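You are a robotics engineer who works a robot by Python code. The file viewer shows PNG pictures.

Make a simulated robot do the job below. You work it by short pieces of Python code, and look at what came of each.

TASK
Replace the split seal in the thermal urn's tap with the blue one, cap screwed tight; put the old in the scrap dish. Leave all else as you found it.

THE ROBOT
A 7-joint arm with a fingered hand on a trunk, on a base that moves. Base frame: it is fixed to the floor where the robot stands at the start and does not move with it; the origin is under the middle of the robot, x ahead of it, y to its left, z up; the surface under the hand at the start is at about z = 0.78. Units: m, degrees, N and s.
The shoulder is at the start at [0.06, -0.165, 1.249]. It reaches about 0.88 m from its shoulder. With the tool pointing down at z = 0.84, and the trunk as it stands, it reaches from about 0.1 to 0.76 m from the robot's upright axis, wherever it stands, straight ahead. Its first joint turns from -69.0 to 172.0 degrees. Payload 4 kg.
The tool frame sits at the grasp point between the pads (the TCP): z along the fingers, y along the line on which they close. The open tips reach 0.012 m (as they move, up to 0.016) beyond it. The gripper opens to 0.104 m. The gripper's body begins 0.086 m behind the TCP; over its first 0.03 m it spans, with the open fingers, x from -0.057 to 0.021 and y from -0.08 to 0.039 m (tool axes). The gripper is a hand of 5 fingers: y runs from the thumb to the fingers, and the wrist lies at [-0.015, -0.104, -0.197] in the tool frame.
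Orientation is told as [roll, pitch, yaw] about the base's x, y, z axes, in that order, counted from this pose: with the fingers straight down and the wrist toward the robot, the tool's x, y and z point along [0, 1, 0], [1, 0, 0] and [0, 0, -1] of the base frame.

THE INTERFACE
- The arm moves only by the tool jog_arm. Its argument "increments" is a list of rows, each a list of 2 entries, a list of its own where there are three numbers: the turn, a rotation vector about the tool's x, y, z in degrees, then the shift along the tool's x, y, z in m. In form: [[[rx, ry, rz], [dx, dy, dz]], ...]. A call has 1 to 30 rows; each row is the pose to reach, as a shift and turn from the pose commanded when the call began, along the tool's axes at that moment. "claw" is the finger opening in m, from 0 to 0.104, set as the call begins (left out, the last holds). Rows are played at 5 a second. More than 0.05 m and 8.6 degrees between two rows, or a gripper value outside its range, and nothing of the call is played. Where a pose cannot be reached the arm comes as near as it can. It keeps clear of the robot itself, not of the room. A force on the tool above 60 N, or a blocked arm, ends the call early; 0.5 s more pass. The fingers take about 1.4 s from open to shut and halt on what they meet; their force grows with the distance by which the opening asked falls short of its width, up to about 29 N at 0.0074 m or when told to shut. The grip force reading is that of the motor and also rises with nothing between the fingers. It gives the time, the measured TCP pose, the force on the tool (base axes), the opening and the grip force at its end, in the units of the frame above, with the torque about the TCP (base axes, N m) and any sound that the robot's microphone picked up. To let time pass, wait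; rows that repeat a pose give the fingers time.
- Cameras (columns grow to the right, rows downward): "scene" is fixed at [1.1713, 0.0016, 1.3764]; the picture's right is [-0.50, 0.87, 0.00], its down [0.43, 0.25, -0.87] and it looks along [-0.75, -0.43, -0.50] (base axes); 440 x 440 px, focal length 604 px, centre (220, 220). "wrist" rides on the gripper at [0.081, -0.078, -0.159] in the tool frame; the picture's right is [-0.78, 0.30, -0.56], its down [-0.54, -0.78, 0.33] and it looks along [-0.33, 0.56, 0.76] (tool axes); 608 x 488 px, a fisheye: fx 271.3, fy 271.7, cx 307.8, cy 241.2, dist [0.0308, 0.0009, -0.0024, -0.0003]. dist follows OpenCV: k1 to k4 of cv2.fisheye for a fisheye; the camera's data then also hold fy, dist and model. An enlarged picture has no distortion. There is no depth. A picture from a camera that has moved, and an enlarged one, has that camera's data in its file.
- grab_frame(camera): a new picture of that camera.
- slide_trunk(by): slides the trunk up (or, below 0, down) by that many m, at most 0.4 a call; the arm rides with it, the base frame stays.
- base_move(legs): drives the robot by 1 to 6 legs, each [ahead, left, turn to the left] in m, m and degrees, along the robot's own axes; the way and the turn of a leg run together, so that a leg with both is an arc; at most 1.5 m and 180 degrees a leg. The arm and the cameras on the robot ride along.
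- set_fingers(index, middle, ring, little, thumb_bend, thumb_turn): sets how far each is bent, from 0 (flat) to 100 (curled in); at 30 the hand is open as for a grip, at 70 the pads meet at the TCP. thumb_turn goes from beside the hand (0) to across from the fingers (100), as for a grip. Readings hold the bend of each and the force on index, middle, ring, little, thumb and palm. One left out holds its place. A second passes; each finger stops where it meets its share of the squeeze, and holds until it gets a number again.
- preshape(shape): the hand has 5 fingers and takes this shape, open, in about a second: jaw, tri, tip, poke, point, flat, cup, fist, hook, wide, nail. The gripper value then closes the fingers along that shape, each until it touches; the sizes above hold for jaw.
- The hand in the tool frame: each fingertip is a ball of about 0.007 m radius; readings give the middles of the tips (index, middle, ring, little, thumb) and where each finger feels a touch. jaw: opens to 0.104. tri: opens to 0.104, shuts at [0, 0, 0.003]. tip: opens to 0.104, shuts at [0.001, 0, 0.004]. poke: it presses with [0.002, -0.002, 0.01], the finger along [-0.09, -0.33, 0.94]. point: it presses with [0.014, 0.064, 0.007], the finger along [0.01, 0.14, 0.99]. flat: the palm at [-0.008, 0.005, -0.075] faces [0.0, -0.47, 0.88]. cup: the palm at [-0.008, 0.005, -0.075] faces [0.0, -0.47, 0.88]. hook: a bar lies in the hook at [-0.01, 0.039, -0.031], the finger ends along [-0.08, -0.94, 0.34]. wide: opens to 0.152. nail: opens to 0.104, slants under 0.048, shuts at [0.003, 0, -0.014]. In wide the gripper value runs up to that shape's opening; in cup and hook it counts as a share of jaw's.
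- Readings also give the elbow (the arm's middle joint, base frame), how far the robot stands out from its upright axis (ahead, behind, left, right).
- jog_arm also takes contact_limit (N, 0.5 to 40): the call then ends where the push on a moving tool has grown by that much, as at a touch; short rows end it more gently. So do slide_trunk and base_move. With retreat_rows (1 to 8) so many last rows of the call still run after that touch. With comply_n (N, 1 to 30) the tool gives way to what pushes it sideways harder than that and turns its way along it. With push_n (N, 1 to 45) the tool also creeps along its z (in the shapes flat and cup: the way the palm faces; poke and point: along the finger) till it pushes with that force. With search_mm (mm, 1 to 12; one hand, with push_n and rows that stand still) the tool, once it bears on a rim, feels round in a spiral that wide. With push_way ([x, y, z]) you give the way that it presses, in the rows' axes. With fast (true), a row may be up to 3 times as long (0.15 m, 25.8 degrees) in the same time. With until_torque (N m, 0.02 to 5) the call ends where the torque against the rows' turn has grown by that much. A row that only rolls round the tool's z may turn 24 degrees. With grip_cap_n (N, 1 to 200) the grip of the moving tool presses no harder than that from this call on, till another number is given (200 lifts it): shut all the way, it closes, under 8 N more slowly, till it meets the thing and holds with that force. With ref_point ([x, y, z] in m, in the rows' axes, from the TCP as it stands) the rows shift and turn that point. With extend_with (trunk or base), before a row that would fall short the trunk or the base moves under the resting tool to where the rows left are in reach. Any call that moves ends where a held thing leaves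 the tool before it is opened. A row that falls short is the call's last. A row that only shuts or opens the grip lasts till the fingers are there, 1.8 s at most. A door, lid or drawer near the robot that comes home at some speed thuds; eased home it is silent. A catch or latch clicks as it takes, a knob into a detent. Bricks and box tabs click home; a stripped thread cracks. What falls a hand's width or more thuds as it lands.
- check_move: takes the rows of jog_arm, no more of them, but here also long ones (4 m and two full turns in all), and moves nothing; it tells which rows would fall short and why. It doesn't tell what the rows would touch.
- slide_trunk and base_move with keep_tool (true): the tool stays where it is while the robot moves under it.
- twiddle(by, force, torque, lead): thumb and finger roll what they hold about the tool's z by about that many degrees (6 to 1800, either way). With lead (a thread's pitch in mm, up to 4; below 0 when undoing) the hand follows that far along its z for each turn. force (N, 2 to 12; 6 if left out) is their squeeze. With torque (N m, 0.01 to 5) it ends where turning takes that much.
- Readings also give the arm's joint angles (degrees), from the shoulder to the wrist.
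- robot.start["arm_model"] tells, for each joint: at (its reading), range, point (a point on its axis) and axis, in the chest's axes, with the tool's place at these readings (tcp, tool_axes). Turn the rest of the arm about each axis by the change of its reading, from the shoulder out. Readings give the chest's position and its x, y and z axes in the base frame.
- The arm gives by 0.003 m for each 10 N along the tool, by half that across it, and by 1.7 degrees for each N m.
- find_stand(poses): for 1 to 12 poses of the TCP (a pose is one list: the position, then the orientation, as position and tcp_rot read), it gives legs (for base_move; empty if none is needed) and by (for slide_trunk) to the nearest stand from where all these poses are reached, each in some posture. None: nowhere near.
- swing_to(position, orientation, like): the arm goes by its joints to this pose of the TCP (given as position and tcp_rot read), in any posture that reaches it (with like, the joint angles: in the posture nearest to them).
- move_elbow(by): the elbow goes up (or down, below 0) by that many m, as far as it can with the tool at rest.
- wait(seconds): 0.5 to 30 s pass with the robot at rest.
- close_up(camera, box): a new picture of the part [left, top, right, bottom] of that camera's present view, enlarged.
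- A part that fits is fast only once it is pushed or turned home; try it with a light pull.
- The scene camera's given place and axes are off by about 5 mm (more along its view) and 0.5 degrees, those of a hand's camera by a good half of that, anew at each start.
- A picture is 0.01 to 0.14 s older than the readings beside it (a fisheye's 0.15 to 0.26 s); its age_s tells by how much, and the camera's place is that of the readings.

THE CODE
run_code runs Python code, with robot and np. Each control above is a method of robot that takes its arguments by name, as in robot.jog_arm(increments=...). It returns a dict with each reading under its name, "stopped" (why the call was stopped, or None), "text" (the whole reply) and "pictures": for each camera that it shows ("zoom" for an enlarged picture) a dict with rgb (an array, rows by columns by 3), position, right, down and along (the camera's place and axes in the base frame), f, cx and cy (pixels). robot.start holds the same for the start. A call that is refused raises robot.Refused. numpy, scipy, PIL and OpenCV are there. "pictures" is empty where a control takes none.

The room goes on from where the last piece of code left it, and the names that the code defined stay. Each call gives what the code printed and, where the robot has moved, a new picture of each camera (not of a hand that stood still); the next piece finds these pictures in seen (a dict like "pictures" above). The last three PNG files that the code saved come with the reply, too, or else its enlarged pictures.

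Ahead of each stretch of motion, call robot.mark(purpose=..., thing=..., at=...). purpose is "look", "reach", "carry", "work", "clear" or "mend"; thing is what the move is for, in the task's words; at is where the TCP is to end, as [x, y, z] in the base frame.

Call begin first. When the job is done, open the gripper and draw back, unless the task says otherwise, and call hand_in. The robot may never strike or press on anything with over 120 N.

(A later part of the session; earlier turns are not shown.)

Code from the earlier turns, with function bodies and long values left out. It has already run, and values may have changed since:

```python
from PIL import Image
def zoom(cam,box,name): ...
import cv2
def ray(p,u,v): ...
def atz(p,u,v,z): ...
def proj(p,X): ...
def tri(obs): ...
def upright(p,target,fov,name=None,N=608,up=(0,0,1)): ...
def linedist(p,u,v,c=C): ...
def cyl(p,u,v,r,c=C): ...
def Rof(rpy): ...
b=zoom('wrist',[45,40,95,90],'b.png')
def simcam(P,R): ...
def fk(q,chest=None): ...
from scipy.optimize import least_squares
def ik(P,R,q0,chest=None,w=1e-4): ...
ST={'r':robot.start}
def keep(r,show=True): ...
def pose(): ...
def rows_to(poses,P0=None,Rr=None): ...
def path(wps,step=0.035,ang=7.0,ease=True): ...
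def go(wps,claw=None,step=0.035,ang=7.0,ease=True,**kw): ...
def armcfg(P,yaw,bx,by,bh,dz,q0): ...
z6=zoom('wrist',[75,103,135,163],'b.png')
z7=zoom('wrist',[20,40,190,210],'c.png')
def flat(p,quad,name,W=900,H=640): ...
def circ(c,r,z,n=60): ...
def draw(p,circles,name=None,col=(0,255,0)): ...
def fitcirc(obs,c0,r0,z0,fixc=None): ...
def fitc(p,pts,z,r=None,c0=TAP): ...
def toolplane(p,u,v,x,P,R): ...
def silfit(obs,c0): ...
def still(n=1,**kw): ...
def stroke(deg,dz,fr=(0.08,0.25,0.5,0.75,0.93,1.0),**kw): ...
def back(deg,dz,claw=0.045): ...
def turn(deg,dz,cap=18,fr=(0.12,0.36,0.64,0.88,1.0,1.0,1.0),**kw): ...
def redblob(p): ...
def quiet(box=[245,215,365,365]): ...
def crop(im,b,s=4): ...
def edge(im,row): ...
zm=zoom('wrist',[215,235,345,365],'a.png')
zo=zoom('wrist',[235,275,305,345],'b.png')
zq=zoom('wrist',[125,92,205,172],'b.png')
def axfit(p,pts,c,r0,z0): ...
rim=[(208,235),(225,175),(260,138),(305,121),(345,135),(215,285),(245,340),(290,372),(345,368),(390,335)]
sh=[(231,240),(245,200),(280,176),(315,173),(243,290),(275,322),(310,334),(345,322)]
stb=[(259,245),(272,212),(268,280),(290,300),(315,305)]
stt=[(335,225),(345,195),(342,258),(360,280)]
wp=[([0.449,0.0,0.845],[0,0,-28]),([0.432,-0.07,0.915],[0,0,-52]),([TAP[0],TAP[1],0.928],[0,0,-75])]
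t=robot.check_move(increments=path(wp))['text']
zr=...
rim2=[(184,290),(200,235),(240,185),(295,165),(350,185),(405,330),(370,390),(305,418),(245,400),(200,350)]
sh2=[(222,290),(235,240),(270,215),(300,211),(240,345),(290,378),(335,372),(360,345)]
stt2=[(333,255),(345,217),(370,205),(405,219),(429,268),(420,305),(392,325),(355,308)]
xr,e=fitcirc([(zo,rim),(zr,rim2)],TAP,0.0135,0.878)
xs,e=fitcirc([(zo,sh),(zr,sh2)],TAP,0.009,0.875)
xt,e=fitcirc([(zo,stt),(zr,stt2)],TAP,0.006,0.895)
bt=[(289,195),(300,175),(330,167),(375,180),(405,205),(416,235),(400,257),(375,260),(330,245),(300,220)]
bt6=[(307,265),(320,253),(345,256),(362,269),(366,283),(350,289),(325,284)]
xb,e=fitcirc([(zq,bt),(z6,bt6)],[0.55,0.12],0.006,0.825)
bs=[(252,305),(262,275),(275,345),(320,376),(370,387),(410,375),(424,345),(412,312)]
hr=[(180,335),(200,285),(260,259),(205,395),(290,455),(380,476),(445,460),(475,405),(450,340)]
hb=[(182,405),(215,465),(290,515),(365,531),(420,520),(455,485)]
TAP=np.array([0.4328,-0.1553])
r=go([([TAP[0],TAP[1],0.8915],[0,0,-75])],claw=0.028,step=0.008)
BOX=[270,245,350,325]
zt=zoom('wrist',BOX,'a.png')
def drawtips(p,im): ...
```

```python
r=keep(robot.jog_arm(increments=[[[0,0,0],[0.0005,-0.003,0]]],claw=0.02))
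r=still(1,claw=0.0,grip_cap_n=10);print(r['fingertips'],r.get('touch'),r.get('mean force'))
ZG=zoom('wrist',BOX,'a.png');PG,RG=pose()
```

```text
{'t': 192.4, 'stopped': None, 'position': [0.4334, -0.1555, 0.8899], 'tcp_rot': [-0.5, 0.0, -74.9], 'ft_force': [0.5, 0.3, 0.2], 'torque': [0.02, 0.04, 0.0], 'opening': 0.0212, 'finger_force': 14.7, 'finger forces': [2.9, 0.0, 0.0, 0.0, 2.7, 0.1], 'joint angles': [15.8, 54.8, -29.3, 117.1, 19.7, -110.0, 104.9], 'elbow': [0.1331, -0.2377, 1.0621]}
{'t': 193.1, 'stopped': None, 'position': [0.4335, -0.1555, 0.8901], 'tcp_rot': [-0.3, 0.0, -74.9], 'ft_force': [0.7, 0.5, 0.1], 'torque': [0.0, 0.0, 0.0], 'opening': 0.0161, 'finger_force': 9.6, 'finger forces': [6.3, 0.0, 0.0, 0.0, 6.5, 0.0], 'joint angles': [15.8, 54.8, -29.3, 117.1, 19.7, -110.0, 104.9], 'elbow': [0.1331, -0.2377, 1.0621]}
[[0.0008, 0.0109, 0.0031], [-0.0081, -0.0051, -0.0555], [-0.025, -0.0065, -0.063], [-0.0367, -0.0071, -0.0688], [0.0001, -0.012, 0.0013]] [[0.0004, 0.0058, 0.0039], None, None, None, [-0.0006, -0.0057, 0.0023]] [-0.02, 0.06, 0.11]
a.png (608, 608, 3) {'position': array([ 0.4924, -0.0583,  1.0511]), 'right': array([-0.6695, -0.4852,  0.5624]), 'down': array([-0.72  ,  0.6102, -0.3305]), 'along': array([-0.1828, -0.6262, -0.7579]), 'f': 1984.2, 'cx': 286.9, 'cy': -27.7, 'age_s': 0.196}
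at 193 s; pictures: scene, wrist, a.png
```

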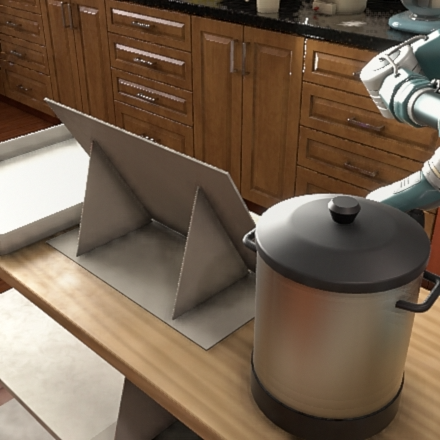

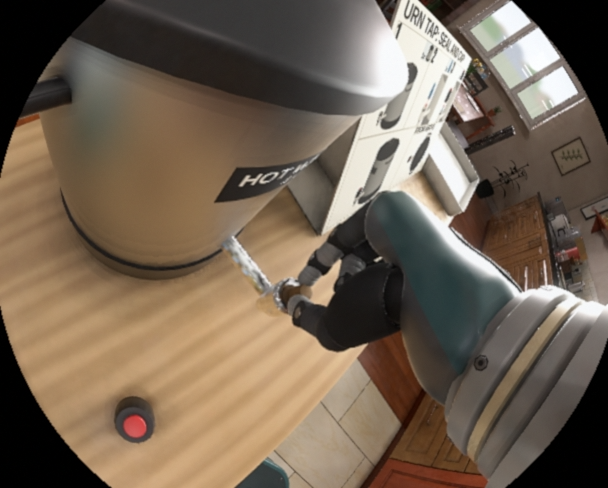

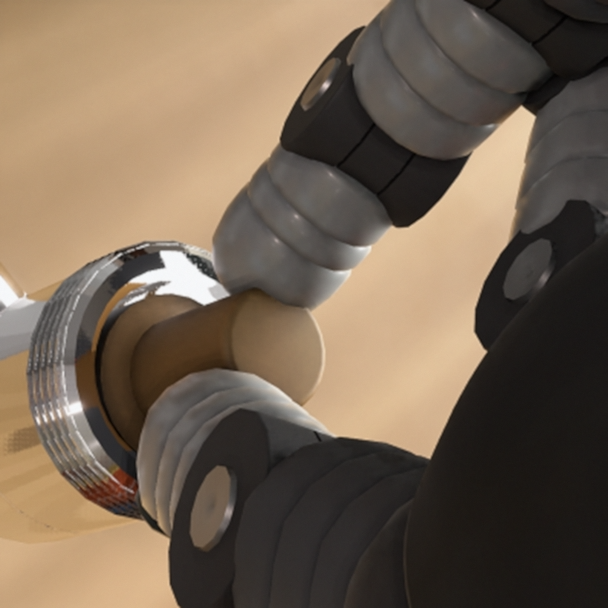

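```python
robot.mark(purpose='carry',thing='old split seal',at=[0.63,0.25,0.83])
r=keep(robot.jog_arm(increments=[[[0,0,0],[0,0,-d]] for d in (0.003,0.007,0.012,0.017,0.022,0.027,0.032,0.037,0.042)],contact_limit=5));print(r['text'])
zv=zoom('wrist',[240,250,330,340],'a.png')
# dish from earlier views
for n,(p_,q_) in {'near-right':((z7,224,410),(b,118,325)),'far-right':((z7,326,385),(b,337,362)),'far-left':((z7,226,307),(b,225,243))}.items():
    print(n,tri([p_,q_]))
print([atz(z7,u,v,0.81) for u,v in ((97,314),(224,410),(326,385),(226,307))])
```

```text
{'t': 194.9, 'stopped': 'stopped in row 7: the held thing left the tool; the commanded pose is now the measured one', 'position': [0.4322, -0.1567, 0.914], 'tcp_rot': [-0.3, 0.0, -75.0], 'ft_force': [-0.1, 0.3, 0.3], 'torque': [-0.02, 0.02, 0.02], 'opening': 0.0002, 'finger_force': 4.1, 'finger forces': [0.1, 0.0, 0.1, 0.0, 0.0, 0.0], 'joint angles': [17.8, 56.0, -28.5, 118.9, 22.0, -112.6, 104.3], 'elbow': [0.1367, -0.246, 1.0735]}
t: 194.9
position: [0.4322, -0.1567, 0.914]
tcp_rot: [-0.3, 0.0, -75.0]
ft_force: [-0.1, 0.3, 0.3]
torque: [-0.02, 0.02, 0.02]
opening: 0.0002
finger_force: 4.1
shape: tip
bend: [68.0, 93.0, 95.0, 96.0, 70.0, 100.0]
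finger forces: [0.1, 0.0, 0.1, 0.0, 0.0, 0.0]
fingertips: [[0.0008, 0.0055, 0.0046], [-0.0093, -0.0039, -0.0468], [-0.0249, -0.0063, -0.0556], [-0.0358, -0.0082, -0.0622], [0.0003, -0.0072, 0.0031]]
joint angles: [17.8, 56.0, -28.5, 118.9, 22.0, -112.6, 104.3]
elbow: [0.1367, -0.246, 1.0735]
joints allow a turn about the tool's z of: [60.0, -90.0]
trunk travel left (down, up): [-0.75, 0.16]
robot x, y, heading: [-0.0004, 0.1991, -0.4]
stands out: [0.467, 0.24, 0.24, 0.526]
chest position: [0.0023, 0.1907, 1.2553]
chest axes: [[1.0, -0.0018, -0.0016], [0.0018, 1.0, 0.0034], [0.0016, -0.0034, 1.0]]
stopped in row 7: the held thing left the tool; the commanded pose is now the measured one
a.png (608, 608, 3) {'position': array([ 0.4929, -0.0591,  1.0726]), 'right': array([-0.667 , -0.4885,  0.5626]), 'down': array([-0.7226,  0.6081, -0.3287]), 'along': array([-0.1816, -0.6258, -0.7586]), 'f': 1715.1, 'cx': 458.4, 'cy': -55.7, 'age_s': 0.219}
near-right (array([0.5608, 0.225 , 0.8171]), [0.0005, 0.0005])
far-right (array([0.6607, 0.1929, 0.8191]), [0.0009, 0.0009])
far-left (array([0.6962, 0.2972, 0.8122]), [0.0004, 0.0004])
[array([0.6023, 0.3308, 0.81  ]), array([0.5657, 0.2302, 0.81  ]), array([0.6689, 0.1987, 0.81  ]), array([0.6981, 0.2991, 0.81  ])]
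at 195 s; pictures: scene, wrist, a.png
```

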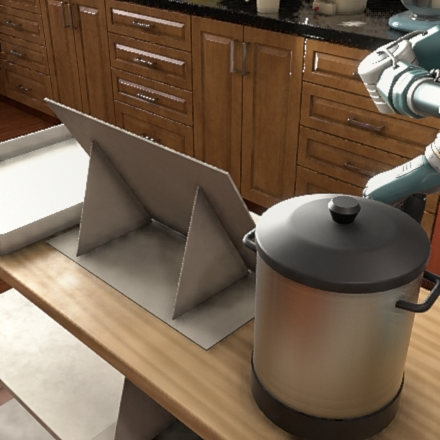

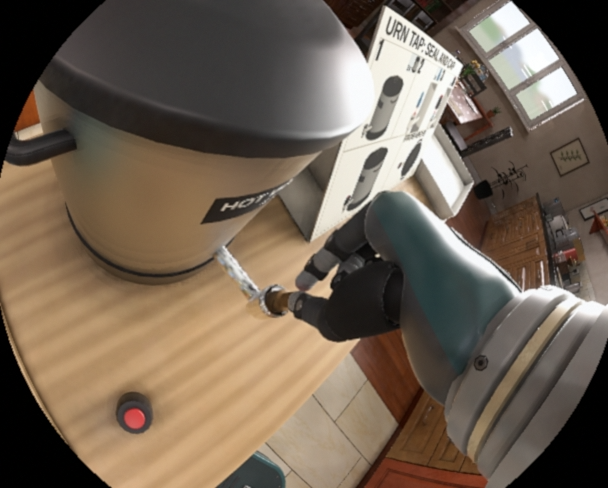

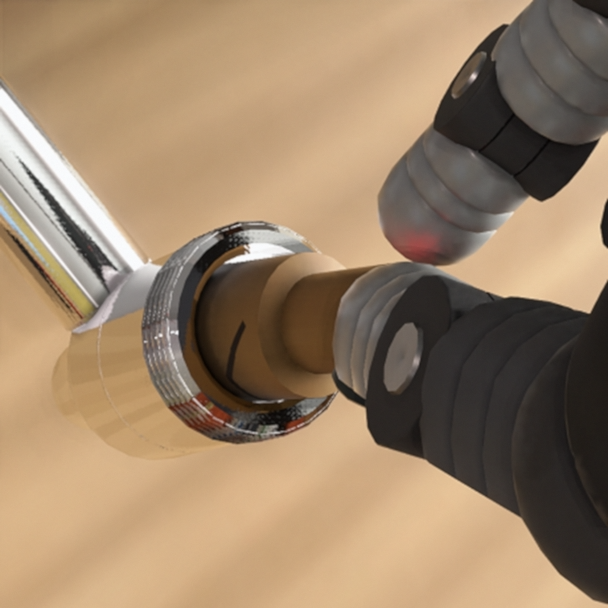

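```python
TAP=np.array([0.433,-0.1553])
sh3=[(259,320),(270,275),(300,254),(330,258),(265,355),(285,385),(315,398)]
rim3=[(178,335),(190,285),(215,248),(255,227),(295,232),(190,375),(225,410),(275,428),(320,410)]
for z in (0.878,):print('rim',fitc(zv,rim3,z,None,TAP))
xr3,_=fitc(zv,rim3,0.878,None,TAP)
print('shoulder',axfit(zv,sh3,xr3[:2],0.009,0.888))
for z in (0.884,0.887,0.89,0.893):print(z,fitc(zv,sh3,z,None,TAP))
zw=zoom('wrist',[250,275,310,335],'a.png')
```

```text
rim (array([ 0.4342, -0.1543,  0.0126]), np.float64(0.0004))
shoulder (array([0.0081, 0.8877]), np.float64(0.0021))
0.884 (array([ 0.4309, -0.1562,  0.009 ]), np.float64(0.0003))
0.887 (array([ 0.4319, -0.1547,  0.0088]), np.float64(0.0003))
0.89 (array([ 0.4328, -0.1531,  0.0087]), np.float64(0.0003))
0.893 (array([ 0.4338, -0.1516,  0.0085]), np.float64(0.0003))
a.png (608, 608, 3) {'position': array([ 0.4929, -0.0591,  1.0726]), 'right': array([-0.667 , -0.4885,  0.5626]), 'down': array([-0.7226,  0.6081, -0.3287]), 'along': array([-0.1816, -0.6258, -0.7586]), 'f': 2268.1, 'cx': 548.6, 'cy': -250.2, 'age_s': 0.219}
at 195 s; pictures: a.png
```

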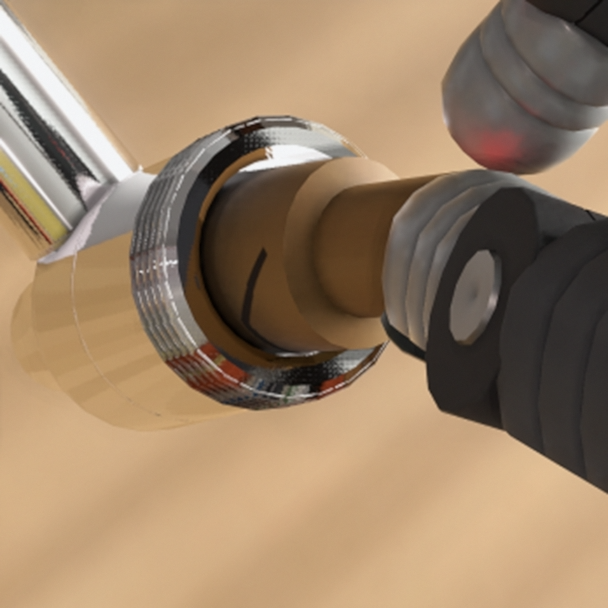

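```python
robot.mark(purpose='mend',thing='old split seal',at=[0.4325,-0.155,0.8985])
P,R=pose();T=np.array([0.4323,-0.1548,0.8985])
rows=rows_to([(P,R),(P+(T-P)*0.4,R),(P+(T-P)*0.8,R),(T,R)])
r=keep(robot.jog_arm(increments=rows,claw=0.028));print(r['fingertips'])
zt=zoom('wrist',BOX,'a.png')
Image.fromarray(drawtips(zt,draw(zt,[(TAP,0.0058,0.9055),(TAP,0.009,0.888),(TAP,0.0132,0.878)]))).save('a.png')
```

```text
{'t': 197.0, 'stopped': None, 'position': [0.4328, -0.1539, 0.8984], 'tcp_rot': [-0.3, 0.0, -75.0], 'ft_force': [-0.4, 0.3, 0.1], 'torque': [-0.01, 0.02, -0.04], 'opening': 0.0276, 'finger_force': 0.1, 'finger forces': [0.0, 0.0, 0.0, 0.0, 0.1, 0.0], 'joint angles': [16.5, 55.3, -29.3, 117.7, 20.5, -110.8, 105.0], 'elbow': [0.1334, -0.2431, 1.0655]}
[[0.001, 0.0198, 0.0035], [-0.0093, -0.0039, -0.0468], [-0.0249, -0.0067, -0.0552], [-0.0369, -0.0079, -0.0621], [0.0002, -0.021, 0.0027]]
a.png (608, 608, 3) {'position': array([ 0.4921, -0.0579,  1.0583]), 'right': array([-0.6689, -0.487 ,  0.5616]), 'down': array([-0.7204,  0.6113, -0.3278]), 'along': array([-0.1836, -0.6238, -0.7597]), 'f': 1984.2, 'cx': 286.9, 'cy': -27.7, 'age_s': 0.196}
at 197 s; pictures: scene, wrist, a.png
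```

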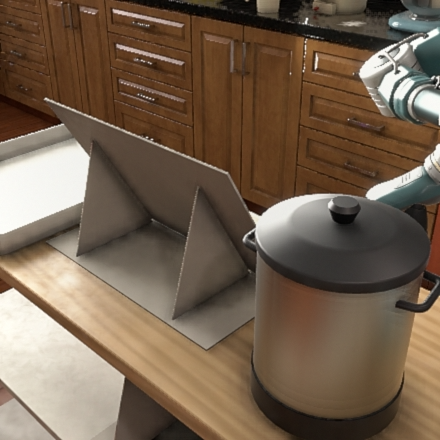

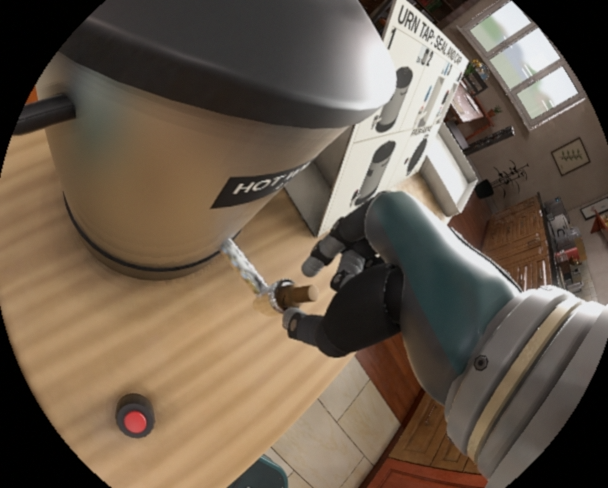

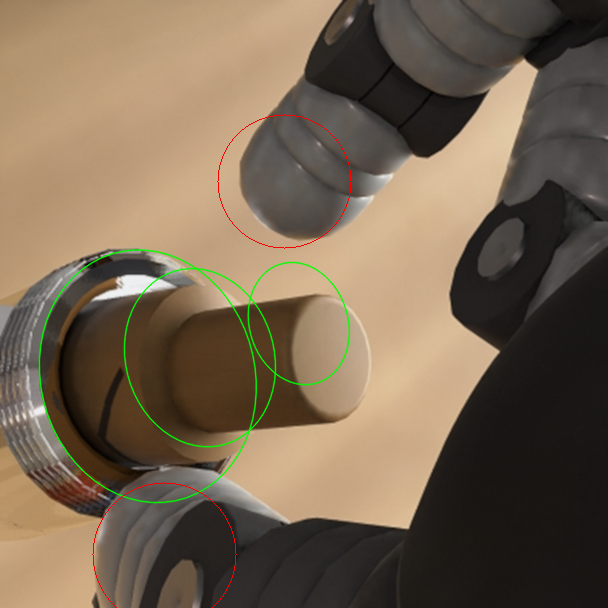

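```python
top4=[(292,350),(300,312),(322,295),(350,310),(370,360),(362,400),(338,421),(308,398)]
sh4=[(137,360),(150,310),(180,287),(205,290),(145,405),(175,445),(210,462)]
rim4=[(33,365),(50,300),(90,262),(135,250),(175,260),(45,430),(80,480)]
print('rim',fitc(zt,rim4,0.878,None,TAP))
for z in (0.885,0.888,0.891):print('sh',z,fitc(zt,sh4,z,None,TAP))
for z in (0.902,0.905,0.908):print('top',z,fitc(zt,top4,z,None,TAP))
print(pose()[0])
```

```text
rim (array([ 0.4331, -0.1547,  0.0135]), np.float64(0.0001))
sh 0.885 (array([ 0.4301, -0.1565,  0.0089]), np.float64(0.0004))
sh 0.888 (array([ 0.4312, -0.1548,  0.0088]), np.float64(0.0004))
sh 0.891 (array([ 0.4323, -0.1531,  0.0086]), np.float64(0.0004))
top 0.902 (array([ 0.4269, -0.1575,  0.0053]), np.float64(0.0009))
top 0.905 (array([ 0.4282, -0.1556,  0.0052]), np.float64(0.0009))
top 0.908 (array([ 0.4294, -0.1537,  0.0051]), np.float64(0.0008))
[ 0.4328 -0.1539  0.8984]
at 197 s; pictures: none, as the robot has not moved
```

```python
Rt=Rof([0,0,-75]);stem=np.array([0.4299,-0.1551,0.8985]);T=stem-Rt[:,1]*0.0025
robot.mark(purpose='mend',thing='old split seal',at=T.tolist())
r=go([([T[0],T[1],0.927],[0,0,-75])],step=0.014,claw=0.05)
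r=keep(robot.preshape(shape='tri'))
r=go([(T,[0,0,-75])],step=0.008,claw=0.028);print(r['fingertips'])
zt=zoom('wrist',BOX,'a.png')
def drawtips(p,im,idx=(0,1,4)):
    P,R=pose()
    for i in idx:
        X=P+R@np.array(ST['r']['fingertips'][i]);u=proj(p,X);cv2.circle(im,(int(u[0]),int(u[1])),int(p['f']*0.006/np.linalg.norm(X-p['position'])),(255,0,0),1)
    return im
Image.fromarray(drawtips(zt,draw(zt,[((0.428,-0.1556),0.0058,0.905),(stem,0.006,0.895),(TAP,0.0132,0.878)]))).save('a.png')
```

```text
{'t': 198.3, 'stopped': None, 'position': [0.4303, -0.1513, 0.9264], 'tcp_rot': [-0.4, 0.0, -75.0], 'ft_force': [0.0, -0.5, 0.2], 'torque': [-0.03, 0.0, 0.01], 'opening': 0.0494, 'finger_force': 0.1, 'finger forces': [0.0, 0.0, 0.0, 0.0, 0.0, 0.0], 'joint angles': [18.2, 56.0, -27.5, 120.6, 22.6, -114.8, 104.0], 'elbow': [0.1364, -0.2452, 1.0715]}
{'t': 199.2, 'stopped': None, 'position': [0.4301, -0.1514, 0.9261], 'tcp_rot': [-0.4, 0.0, -74.9], 'ft_force': [0.6, -0.5, 0.4], 'torque': [0.01, 0.03, -0.03], 'opening': 0.0976, 'finger_force': 0.1, 'finger forces': [0.1, 0.0, 0.0, 0.1, 0.0, 0.1], 'joint angles': [18.2, 56.0, -27.5, 120.6, 22.6, -114.8, 104.0], 'elbow': [0.1364, -0.2452, 1.0715]}
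{'t': 201.0, 'stopped': None, 'position': [0.4298, -0.1535, 0.8993], 'tcp_rot': [0.0, 0.2, -74.9], 'ft_force': [-0.3, -0.9, 0.1], 'torque': [0.01, -0.02, 0.02], 'opening': 0.0307, 'finger_force': 3.2, 'finger forces': [0.0, 0.0, 0.0, 0.0, 0.0, 0.1], 'joint angles': [15.0, 55.6, -28.2, 118.8, 20.4, -110.6, 105.4], 'elbow': [0.1286, -0.2451, 1.0645]}
[[0.0084, 0.0221, 0.0044], [-0.0091, 0.0206, 0.0043], [-0.0249, -0.0067, -0.0552], [-0.0365, -0.008, -0.0618], [0.0, -0.0212, 0.0033]]
a.png (608, 608, 3) {'position': array([ 0.4868, -0.0576,  1.0587]), 'right': array([-0.6718, -0.4909,  0.5548]), 'down': array([-0.7193,  0.6114, -0.3299]), 'along': array([-0.1772, -0.6206, -0.7638]), 'f': 1984.2, 'cx': 286.9, 'cy': -27.7, 'age_s': 0.202}
at 201 s; pictures: scene, wrist, a.png
```

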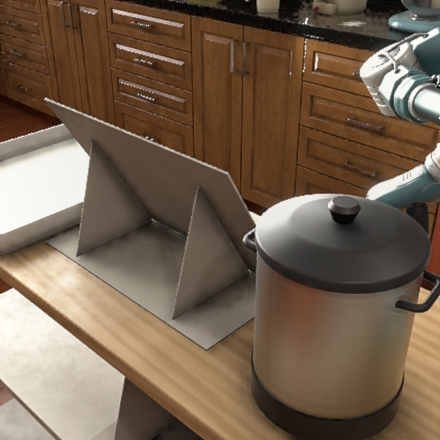

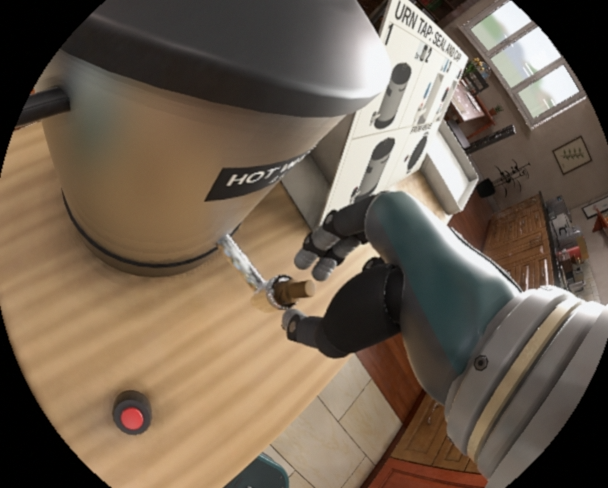

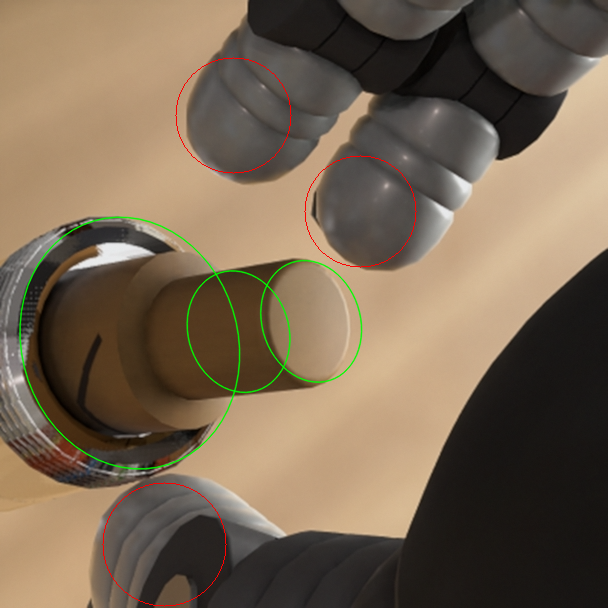

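```python
r=still(2,claw=0.0,grip_cap_n=11);print(r['fingertips'],r.get('touch'),r.get('mean force'))
zt=zoom('wrist',[255,245,345,335],'a.png')
```

```text
{'t': 202.9, 'stopped': None, 'position': [0.4283, -0.1526, 0.8989], 'tcp_rot': [0.0, 0.2, -74.9], 'ft_force': [0.6, 0.2, 0.5], 'torque': [-0.01, -0.01, -0.02], 'opening': 0.0037, 'finger_force': 8.8, 'finger forces': [5.5, 5.0, 0.1, 0.0, 7.5, 0.0], 'joint angles': [15.0, 55.4, -28.3, 118.8, 20.2, -110.6, 105.5], 'elbow': [0.1293, -0.2415, 1.064]}
[[0.0089, 0.0085, 0.0042], [-0.0091, 0.0085, 0.0031], [-0.0249, -0.007, -0.0618], [-0.0353, -0.0083, -0.0668], [0.0014, -0.0099, 0.0031]] [[0.0046, 0.0061, 0.0047], [-0.0057, 0.006, 0.0026], None, None, [0.0015, -0.0043, 0.002]] [0.36, -0.37, 0.19]
a.png (608, 608, 3) {'position': array([ 0.4854, -0.0583,  1.0578]), 'right': array([-0.673 , -0.4903,  0.5538]), 'down': array([-0.7182,  0.612 , -0.3311]), 'along': array([-0.1766, -0.6205, -0.764 ]), 'f': 1742.4, 'cx': 357.0, 'cy': -24.3, 'age_s': 0.212}
at 203 s; pictures: scene, wrist, a.png
```

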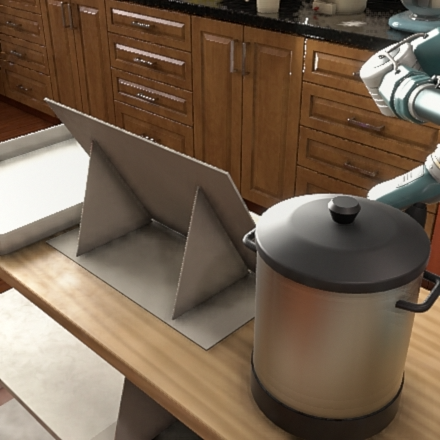

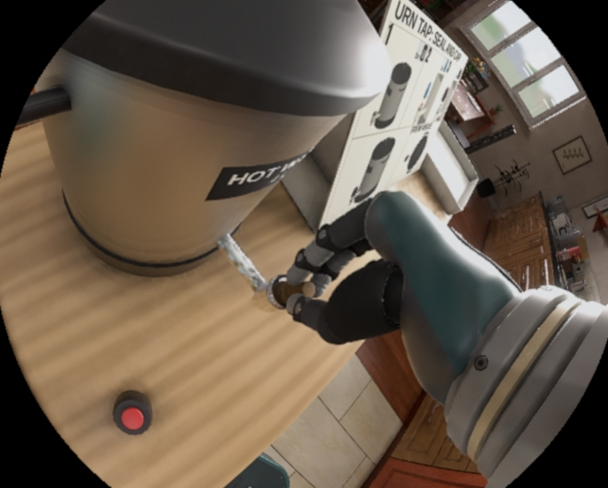

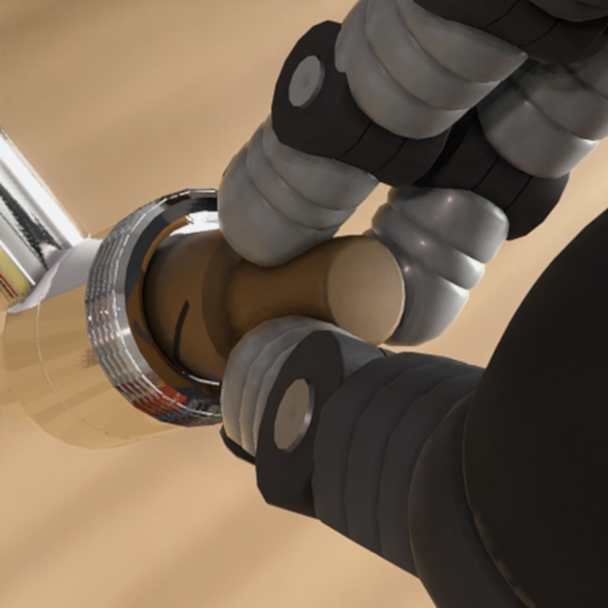

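```python
robot.mark(purpose='carry',thing='old split seal',at=[0.63,0.255,0.83])
P,R=pose()
rows=rows_to([(P+d,R) for d in np.array([[0.0018,0,0.0003],[0.0034,0,0.0015],[0.0038,0,0.004],[0.0038,0,0.008],[0.0038,0,0.012],[0.0038,0,0.017],[0.0038,0,0.022],[0.0038,0,0.027],[0.0038,0,0.032]])])
r=keep(robot.jog_arm(increments=rows,contact_limit=5));print(r['text'])
zv=zoom('wrist',[240,250,330,340],'a.png')
```

```text
{'t': 205.1, 'stopped': None, 'position': [0.4311, -0.1528, 0.9331], 'tcp_rot': [0.0, 0.2, -74.9], 'ft_force': [-0.2, 0.4, -0.6], 'torque': [-0.01, 0.04, -0.02], 'opening': 0.0035, 'finger_force': 7.5, 'finger forces': [5.1, 5.5, 0.0, 0.0, 6.7, 0.0], 'joint angles': [18.6, 56.6, -26.9, 121.0, 23.5, -114.8, 104.0], 'elbow': [0.1409, -0.2481, 1.0732]}
t: 205.1
position: [0.4311, -0.1528, 0.9331]
tcp_rot: [0.0, 0.2, -74.9]
ft_force: [-0.2, 0.4, -0.6]
torque: [-0.01, 0.04, -0.02]
opening: 0.0035
finger_force: 7.5
shape: tri
bend: [68.0, 70.0, 100.0, 100.0, 68.0, 100.0]
finger forces: [5.1, 5.5, 0.0, 0.0, 6.7, 0.0]
fingertips: [[0.0089, 0.0085, 0.0042], [-0.0089, 0.0063, 0.0043], [-0.0244, -0.0044, -0.0662], [-0.0375, -0.0053, -0.0702], [0.0014, -0.0099, 0.0031]]
touch: [[0.0051, 0.0056, 0.0055], [-0.0052, 0.005, 0.003], -, -, [0.0011, -0.0056, 0.0031]]
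joint angles: [18.6, 56.6, -26.9, 121.0, 23.5, -114.8, 104.0]
elbow: [0.1409, -0.2481, 1.0732]
joints allow a turn about the tool's z of: [50.0, -90.0]
trunk travel left (down, up): [-0.75, 0.16]
robot x, y, heading: [-0.0003, 0.1991, -0.4]
stands out: [0.465, 0.24, 0.24, 0.528]
chest position: [0.0023, 0.1908, 1.2553]
chest axes: [[1.0, -0.0017, -0.0016], [0.0017, 1.0, 0.0033], [0.0016, -0.0033, 1.0]]
a.png (608, 608, 3) {'position': array([ 0.4893, -0.0581,  1.0925]), 'right': array([-0.6728, -0.4896,  0.5545]), 'down': array([-0.7179,  0.613 , -0.3298]), 'along': array([-0.1784, -0.62  , -0.764 ]), 'f': 1715.1, 'cx': 458.4, 'cy': -55.7, 'age_s': 0.206}
at 205 s; pictures: scene, wrist, a.png
```

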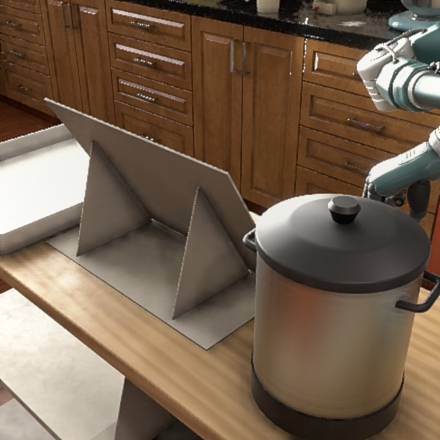

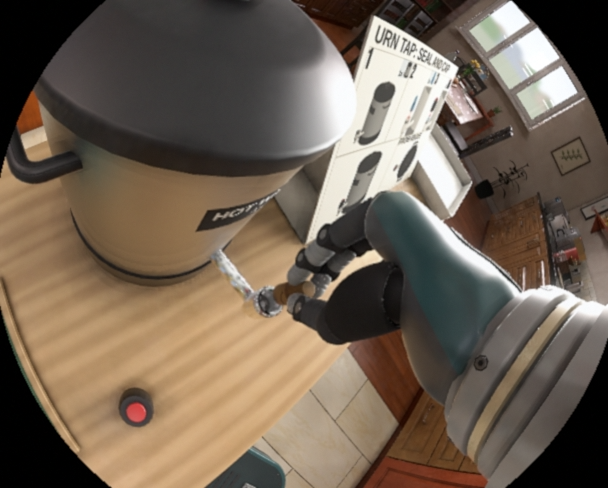

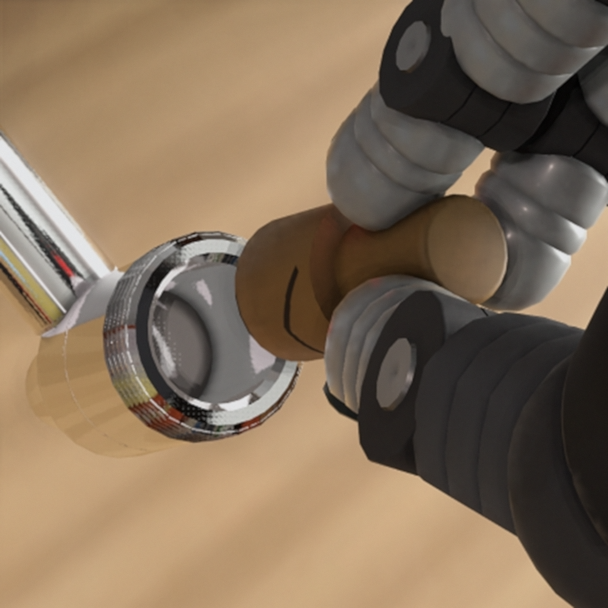

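```python
ZE=zv;PE,RE=pose()
print('bin base corner',atz(z7,205,262,0.78),atz(z7,0,268,0.78),'rim corner',tri([(z7,205,214),(b,250,137)]))
wp=[([0.434,-0.07,0.94],[0,0,-58]),([0.515,0.11,0.92],[0,0,-33]),([0.612,0.24,0.878],[0,0,-17]),([0.628,0.26,0.845],[0,0,-15])]
t=robot.check_move(increments=path(wp))['text'];print(t)
if 'every row' in t:
    r=go(wp)
    zx=zoom('wrist',[170,170,430,430],'a.png')
```

```text
bin base corner [0.7811 0.3713 0.78  ] [0.6242 0.4131 0.78  ] rim corner (array([0.7882, 0.3548, 0.8338]), [0.0025, 0.0025])
every row is in reach
fingertips at the last pose, as now bent (base frame): [[0.641, 0.265, 0.84], [0.635, 0.247, 0.84], [0.62, 0.235, 0.91], [0.615, 0.224, 0.914], [0.622, 0.262, 0.841]]
{'t': 209.1, 'stopped': None, 'position': [0.629, 0.2576, 0.8453], 'tcp_rot': [0.0, -0.3, -15.1], 'ft_force': [0.6, -0.9, -0.4], 'torque': [0.0, -0.02, -0.01], 'opening': 0.0047, 'finger_force': 11.2, 'finger forces': [7.2, 7.4, 0.0, 0.0, 9.6, 0.1], 'joint angles': [50.7, 5.8, -66.4, 71.0, 11.7, -80.2, 73.6], 'elbow': [0.3277, 0.0133, 1.0452]}
a.png (608, 608, 3) {'position': array([0.5741, 0.3553, 1.0035]), 'right': array([ 0.0809, -0.8248,  0.5596]), 'down': array([-0.8873, -0.3154, -0.3366]), 'along': array([ 0.4542, -0.4692, -0.7573]), 'f': 492.2, 'cx': 325.6, 'cy': 152.5, 'age_s': 0.193}
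at 209 s; pictures: scene, wrist, a.png
```

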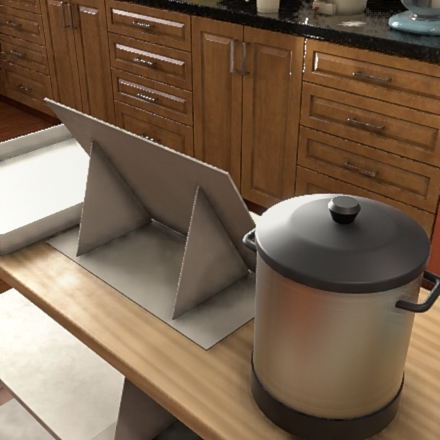

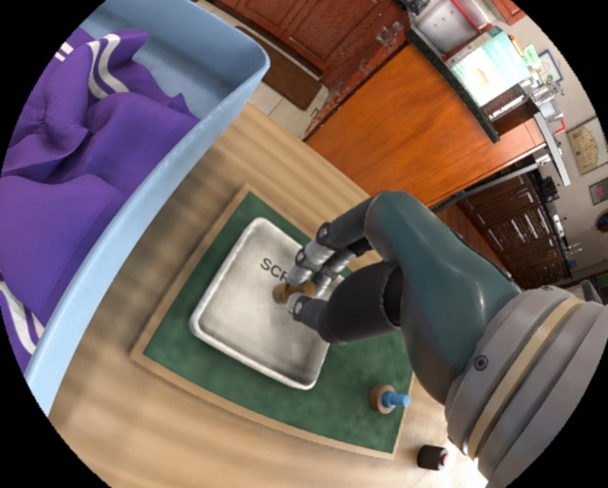

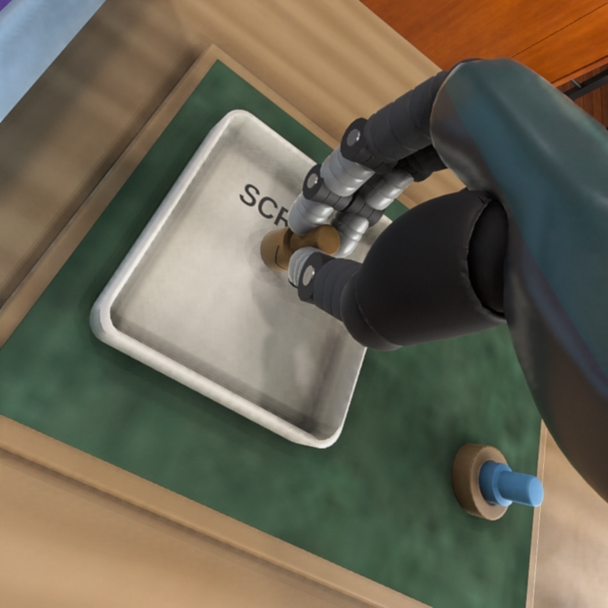

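```python
zy=zoom('wrist',[360,370,420,430],'b.png')
r=keep(robot.jog_arm(increments=[[[0,0,0],[0,0,d]] for d in (0.005,0.009,0.012,0.015,0.018,0.021,0.024)],contact_limit=1.8));print(r['text'])
zx=zoom('wrist',[240,250,330,340],'a.png')
```

```text
b.png (608, 608, 3) {'position': array([0.5741, 0.3553, 1.0035]), 'right': array([ 0.0809, -0.8248,  0.5596]), 'down': array([-0.8873, -0.3154, -0.3366]), 'along': array([ 0.4542, -0.4692, -0.7573]), 'f': 1697.4, 'cx': -315.2, 'cy': -874.9, 'age_s': 0.193}
{'t': 210.9, 'stopped': "stopped in row 7: the force on the tool changed by as much as was asked; the commanded pose now lies on the row's line, as far along as the tool got", 'position': [0.6315, 0.2584, 0.8278], 'tcp_rot': [0.0, -0.3, -15.1], 'ft_force': [-0.2, -0.3, 0.7], 'torque': [0.01, 0.03, -0.01], 'opening': 0.0048, 'finger_force': 10.9, 'finger forces': [7.5, 7.7, 0.1, 0.0, 9.8, 0.0], 'joint angles': [49.9, 4.8, -66.6, 68.1, 10.6, -77.8, 73.8], 'elbow': [0.3233, 0.024, 1.04]}
t: 210.9
position: [0.6315, 0.2584, 0.8278]
tcp_rot: [0.0, -0.3, -15.1]
ft_force: [-0.2, -0.3, 0.7]
torque: [0.01, 0.03, -0.01]
opening: 0.0048
finger_force: 10.9
shape: tri
bend: [70.0, 70.0, 100.0, 100.0, 68.0, 100.0]
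finger forces: [7.5, 7.7, 0.1, 0.0, 9.8, 0.0]
fingertips: [[0.0089, 0.0085, 0.0042], [-0.0088, 0.0067, 0.0027], [-0.0244, -0.0044, -0.0662], [-0.0375, -0.0053, -0.0702], [0.0, -0.0104, 0.0023]]
touch: [[0.0047, 0.0047, 0.0035], [-0.0042, 0.0053, 0.004], -, -, [0.0003, -0.0051, 0.0016]]
joint angles: [49.9, 4.8, -66.6, 68.1, 10.6, -77.8, 73.8]
elbow: [0.3233, 0.024, 1.04]
joints allow a turn about the tool's z of: [60.0, -110.0]
trunk travel left (down, up): [-0.75, 0.16]
robot x, y, heading: [-0.0003, 0.1991, -0.4]
stands out: [0.677, 0.24, 0.24, 0.254]
chest position: [0.0036, 0.1955, 1.2552]
chest axes: [[1.0, -0.0017, -0.0029], [0.0017, 1.0, 0.0009], [0.0029, -0.0009, 1.0]]
stopped in row 7: the force on the tool changed by as much as was asked; the commanded pose now lies on the row's line, as far along as the tool got
a.png (608, 608, 3) {'position': array([0.5755, 0.3572, 0.9868]), 'right': array([ 0.0814, -0.8243,  0.5603]), 'down': array([-0.8877, -0.3156, -0.3353]), 'along': array([ 0.4532, -0.4701, -0.7574]), 'f': 1715.1, 'cx': 458.4, 'cy': -55.7, 'age_s': 0.209}
at 211 s; pictures: scene, wrist, b.png, a.png
```

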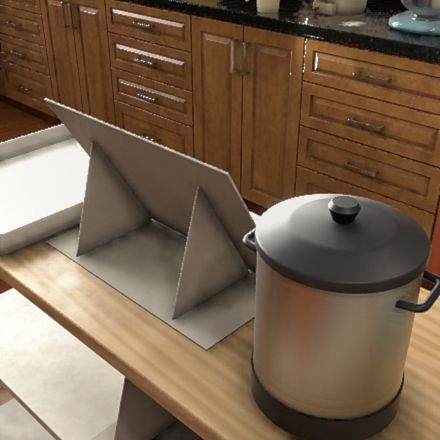

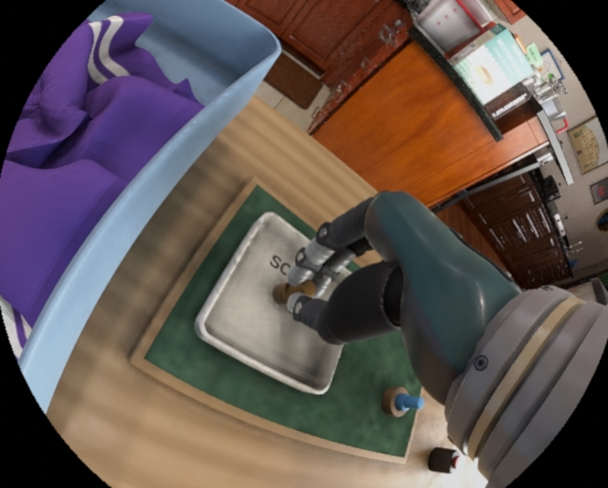

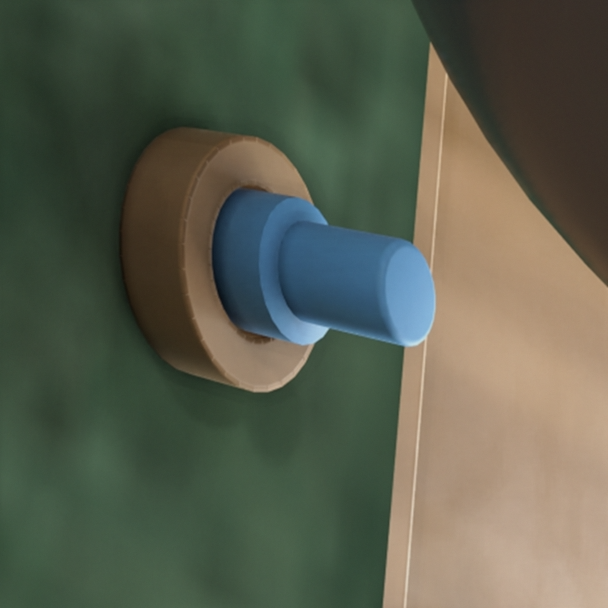

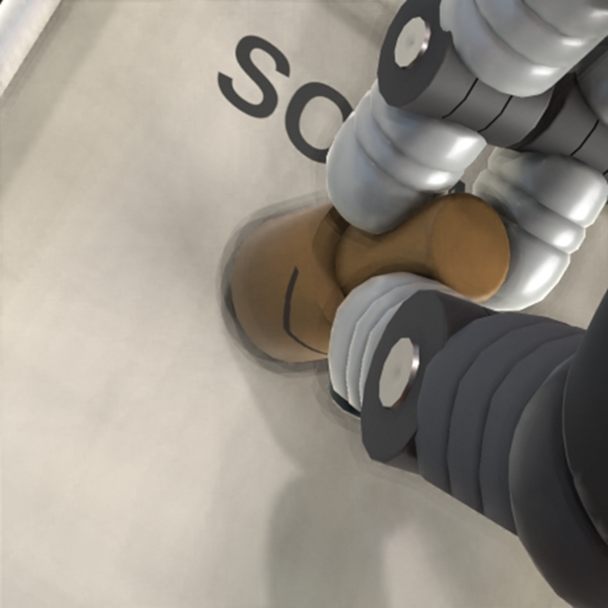

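```python
bty=[(386,280),(392,250),(405,240),(425,262),(435,300),(428,335),(410,346),(392,325)]
xb,e=fitcirc([(zq,bt),(zy,bty)],[0.546,0.115],0.006,0.83);print('blue top',xb,e)
print(tri([(zq,353,212),(zy,410,293),(z6,337,270)]))
BLUE=xb[:2].copy();ZB=xb[3]
robot.mark(purpose='clear',thing='old split seal',at=[0.63,0.258,0.86])
r=keep(robot.jog_arm(increments=[[[0,0,0],[0,0,0]]],claw=0.03))
Rb_=Rof([0,0,-35]);T=np.r_[BLUE,ZB-0.003]-Rb_[:,1]*0.002
robot.mark(purpose='reach',thing='blue seal',at=T.tolist())
wp=[([0.6305,0.257,0.86],[0,0,-16]),([0.59,0.19,0.875],[0,0,-26]),([T[0],T[1],0.858],[0,0,-35])]
t=robot.check_move(increments=path(wp,step=0.03))['text'];print(t)
if 'every row' in t:
    r=go(wp,step=0.03)
    zz=zoom('wrist',[245,255,335,345],'a.png')
    draw(zz,[(BLUE,0.006,ZB),(BLUE,0.009,ZB-0.018)],'a.png',(255,0,0))
```

```text
blue top [0.546  0.115  0.0059 0.83  ] 0.0006784843962521188
(array([0.5463, 0.1155, 0.8307]), [0.0007, 0.0004, 0.0009])
{'t': 212.6, 'stopped': None, 'position': [0.6314, 0.2581, 0.8275], 'tcp_rot': [0.0, -0.3, -15.1], 'ft_force': [-0.6, 0.3, -0.2], 'torque': [0.0, -0.03, 0.01], 'opening': 0.0315, 'finger_force': 0.1, 'finger forces': [0.0, 0.0, 0.0, 0.1, 0.1, 0.0], 'joint angles': [49.9, 4.9, -66.6, 68.1, 10.6, -77.8, 73.8], 'elbow': [0.326, 0.021, 1.0442]}
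every row is in reach
fingertips at the last pose, as now bent (base frame): [[0.567, 0.111, 0.854], [0.557, 0.096, 0.854], [0.524, 0.1, 0.914], [0.516, 0.091, 0.921], [0.525, 0.129, 0.855]]
{'t': 214.7, 'stopped': None, 'position': [0.5447, 0.1152, 0.8595], 'tcp_rot': [0.2, -0.2, -35.0], 'ft_force': [0.4, 0.3, 0.3], 'torque': [0.03, -0.01, 0.0], 'opening': 0.0315, 'finger_force': 0.1, 'finger forces': [0.0, 0.1, 0.0, 0.0, 0.0, 0.0], 'joint angles': [40.1, 25.6, -60.3, 100.2, 9.2, -99.3, 87.9], 'elbow': [0.2707, -0.0992, 1.0224]}
a.png (608, 608, 3) {'position': array([0.5253, 0.2262, 1.0193]), 'right': array([-0.2052, -0.8067,  0.5541]), 'down': array([-0.9409,  0.0067, -0.3388]), 'along': array([ 0.2695, -0.5908, -0.7605]), 'f': 1708.4, 'cx': 424.2, 'cy': -87.0, 'age_s': 0.221}
at 215 s; pictures: scene, wrist, a.png
```

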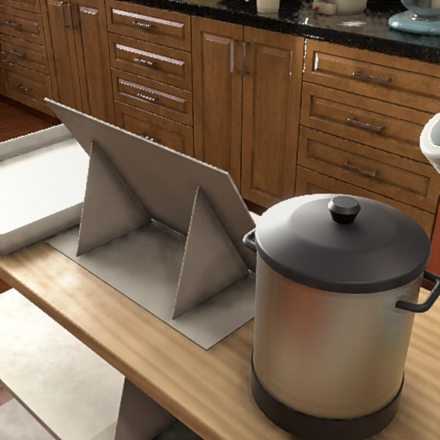

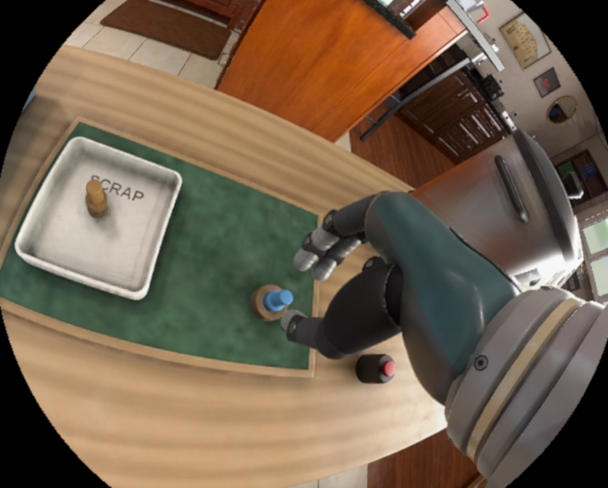

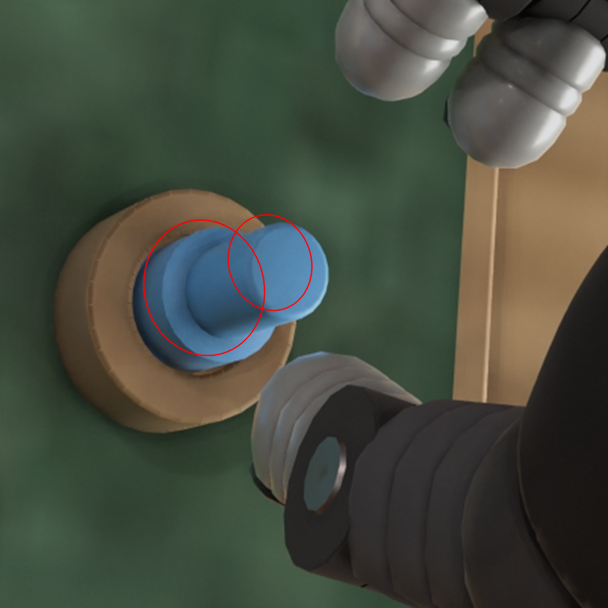

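```python
X,e=tri([(zq,353,212),(zy,410,293),(zz,288,270)]);print(X,e,atz(zz,288,270,0.8305))
BLUE=(X[:2]+2*atz(zz,288,270,0.8305)[:2])/3
T=np.r_[BLUE,0.828]-Rb_[:,1]*0.002
r=go([(T,[0,0,-35])],step=0.011);print(r['fingertips'])
zt=zoom('wrist',BOX,'a.png')
Image.fromarray(drawtips(zt,draw(zt,[(BLUE,0.006,0.8305),(BLUE,0.009,0.8125)]))).save('a.png')
```

```text
[0.5453 0.1144 0.8306] [0.0007, 0.0011, 0.0014] [0.5445 0.113  0.8305]
{'t': 216.0, 'stopped': None, 'position': [0.5415, 0.1145, 0.827], 'tcp_rot': [-0.4, 0.0, -35.1], 'ft_force': [-0.2, 0.4, 0.1], 'torque': [0.03, 0.01, 0.0], 'opening': 0.0315, 'finger_force': 0.1, 'finger forces': [0.0, 0.0, 0.0, 0.0, 0.0, 0.0], 'joint angles': [37.8, 24.9, -61.3, 96.5, 7.2, -95.5, 88.7], 'elbow': [0.2607, -0.0973, 1.0113]}
[[0.0091, 0.0216, 0.0042], [-0.0095, 0.0217, 0.0041], [-0.0251, -0.0071, -0.0556], [-0.0354, -0.0081, -0.0616], [-0.0004, -0.0232, 0.0028]]
a.png (608, 608, 3) {'position': array([0.5258, 0.2258, 0.9846]), 'right': array([-0.2035, -0.8042,  0.5584]), 'down': array([-0.9441,  0.01  , -0.3297]), 'along': array([ 0.2596, -0.5943, -0.7612]), 'f': 1984.2, 'cx': 286.9, 'cy': -27.7, 'age_s': 0.194}
at 216 s; pictures: scene, wrist, a.png
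```

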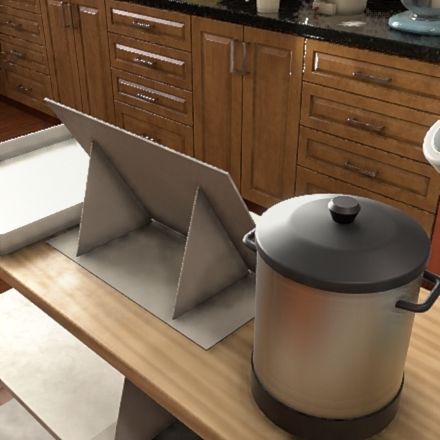

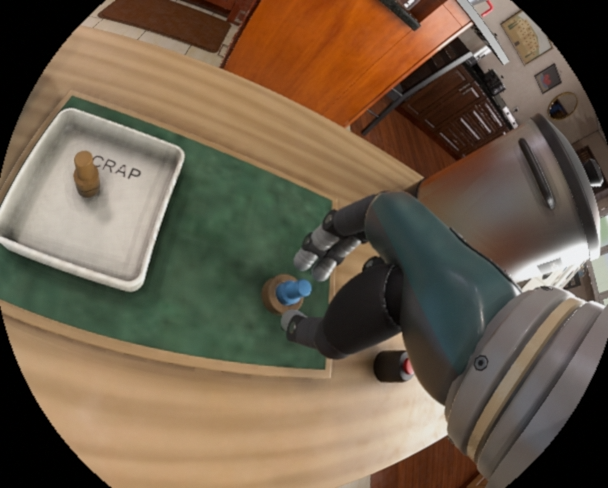

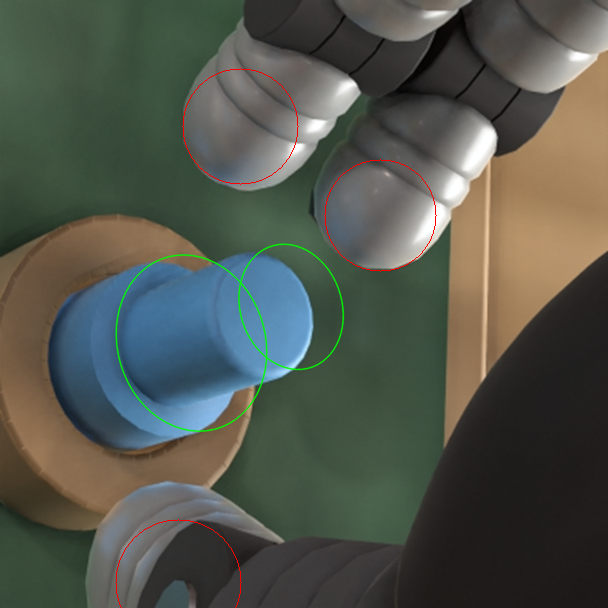

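```python
P,R=pose();X=atz(zt,264,317,0.8303);off=R.T@(X-P);print(X,off)
d=[float(off[0])*0.8,float(off[1]-0.002)*0.8,0];print(d)
r=keep(robot.jog_arm(increments=[[[0,0,0],d]],claw=0.022))
r=still(2,claw=0.0,grip_cap_n=11);print(r['fingertips'],r.get('touch'),r.get('mean force'))
ZB0=zoom('wrist',[255,245,345,335],'a.png');PB0,RB0=pose()
```

```text
[0.5441 0.1167 0.8303] [ 0.0033  0.0009 -0.0033]
[0.0026250515560911655, -0.000897014295166555, 0]
{'t': 216.7, 'stopped': None, 'position': [0.5425, 0.1182, 0.8254], 'tcp_rot': [-0.4, 0.0, -35.1], 'ft_force': [0.0, -1.3, -0.3], 'torque': [0.0, 0.0, 0.0], 'opening': 0.026, 'finger_force': 3.5, 'finger forces': [0.1, 0.2, 0.0, 0.1, 0.1, 0.0], 'joint angles': [38.0, 24.4, -61.3, 96.1, 7.1, -95.6, 88.7], 'elbow': [0.2623, -0.0941, 1.0124]}
{'t': 218.2, 'stopped': None, 'position': [0.5423, 0.118, 0.8251], 'tcp_rot': [-0.4, 0.0, -35.1], 'ft_force': [-0.3, -0.2, 0.1], 'torque': [-0.03, 0.01, -0.01], 'opening': 0.0057, 'finger_force': 7.9, 'finger forces': [3.5, 5.7, 0.0, 0.0, 6.1, 0.0], 'joint angles': [38.0, 24.4, -61.4, 96.1, 7.1, -95.6, 88.8], 'elbow': [0.2614, -0.092, 1.0104]}
[[0.0089, 0.0061, 0.0033], [-0.0101, 0.0099, 0.0036], [-0.0248, -0.0073, -0.0584], [-0.0359, -0.008, -0.065], [0.0006, -0.009, 0.0022]] [[0.0041, 0.0044, 0.0038], [-0.0057, 0.007, 0.0041], None, None, [-0.0011, -0.0041, 0.0023]] [0.37, 0.16, 0.09]
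a.png (608, 608, 3) {'position': array([0.5271, 0.2298, 0.9855]), 'right': array([-0.2015, -0.8026,  0.5614]), 'down': array([-0.945 ,  0.0087, -0.3268]), 'along': array([ 0.2574, -0.5965, -0.7603]), 'f': 1742.4, 'cx': 357.0, 'cy': -24.3, 'age_s': 0.222}
at 218 s; pictures: scene, wrist, a.png
```

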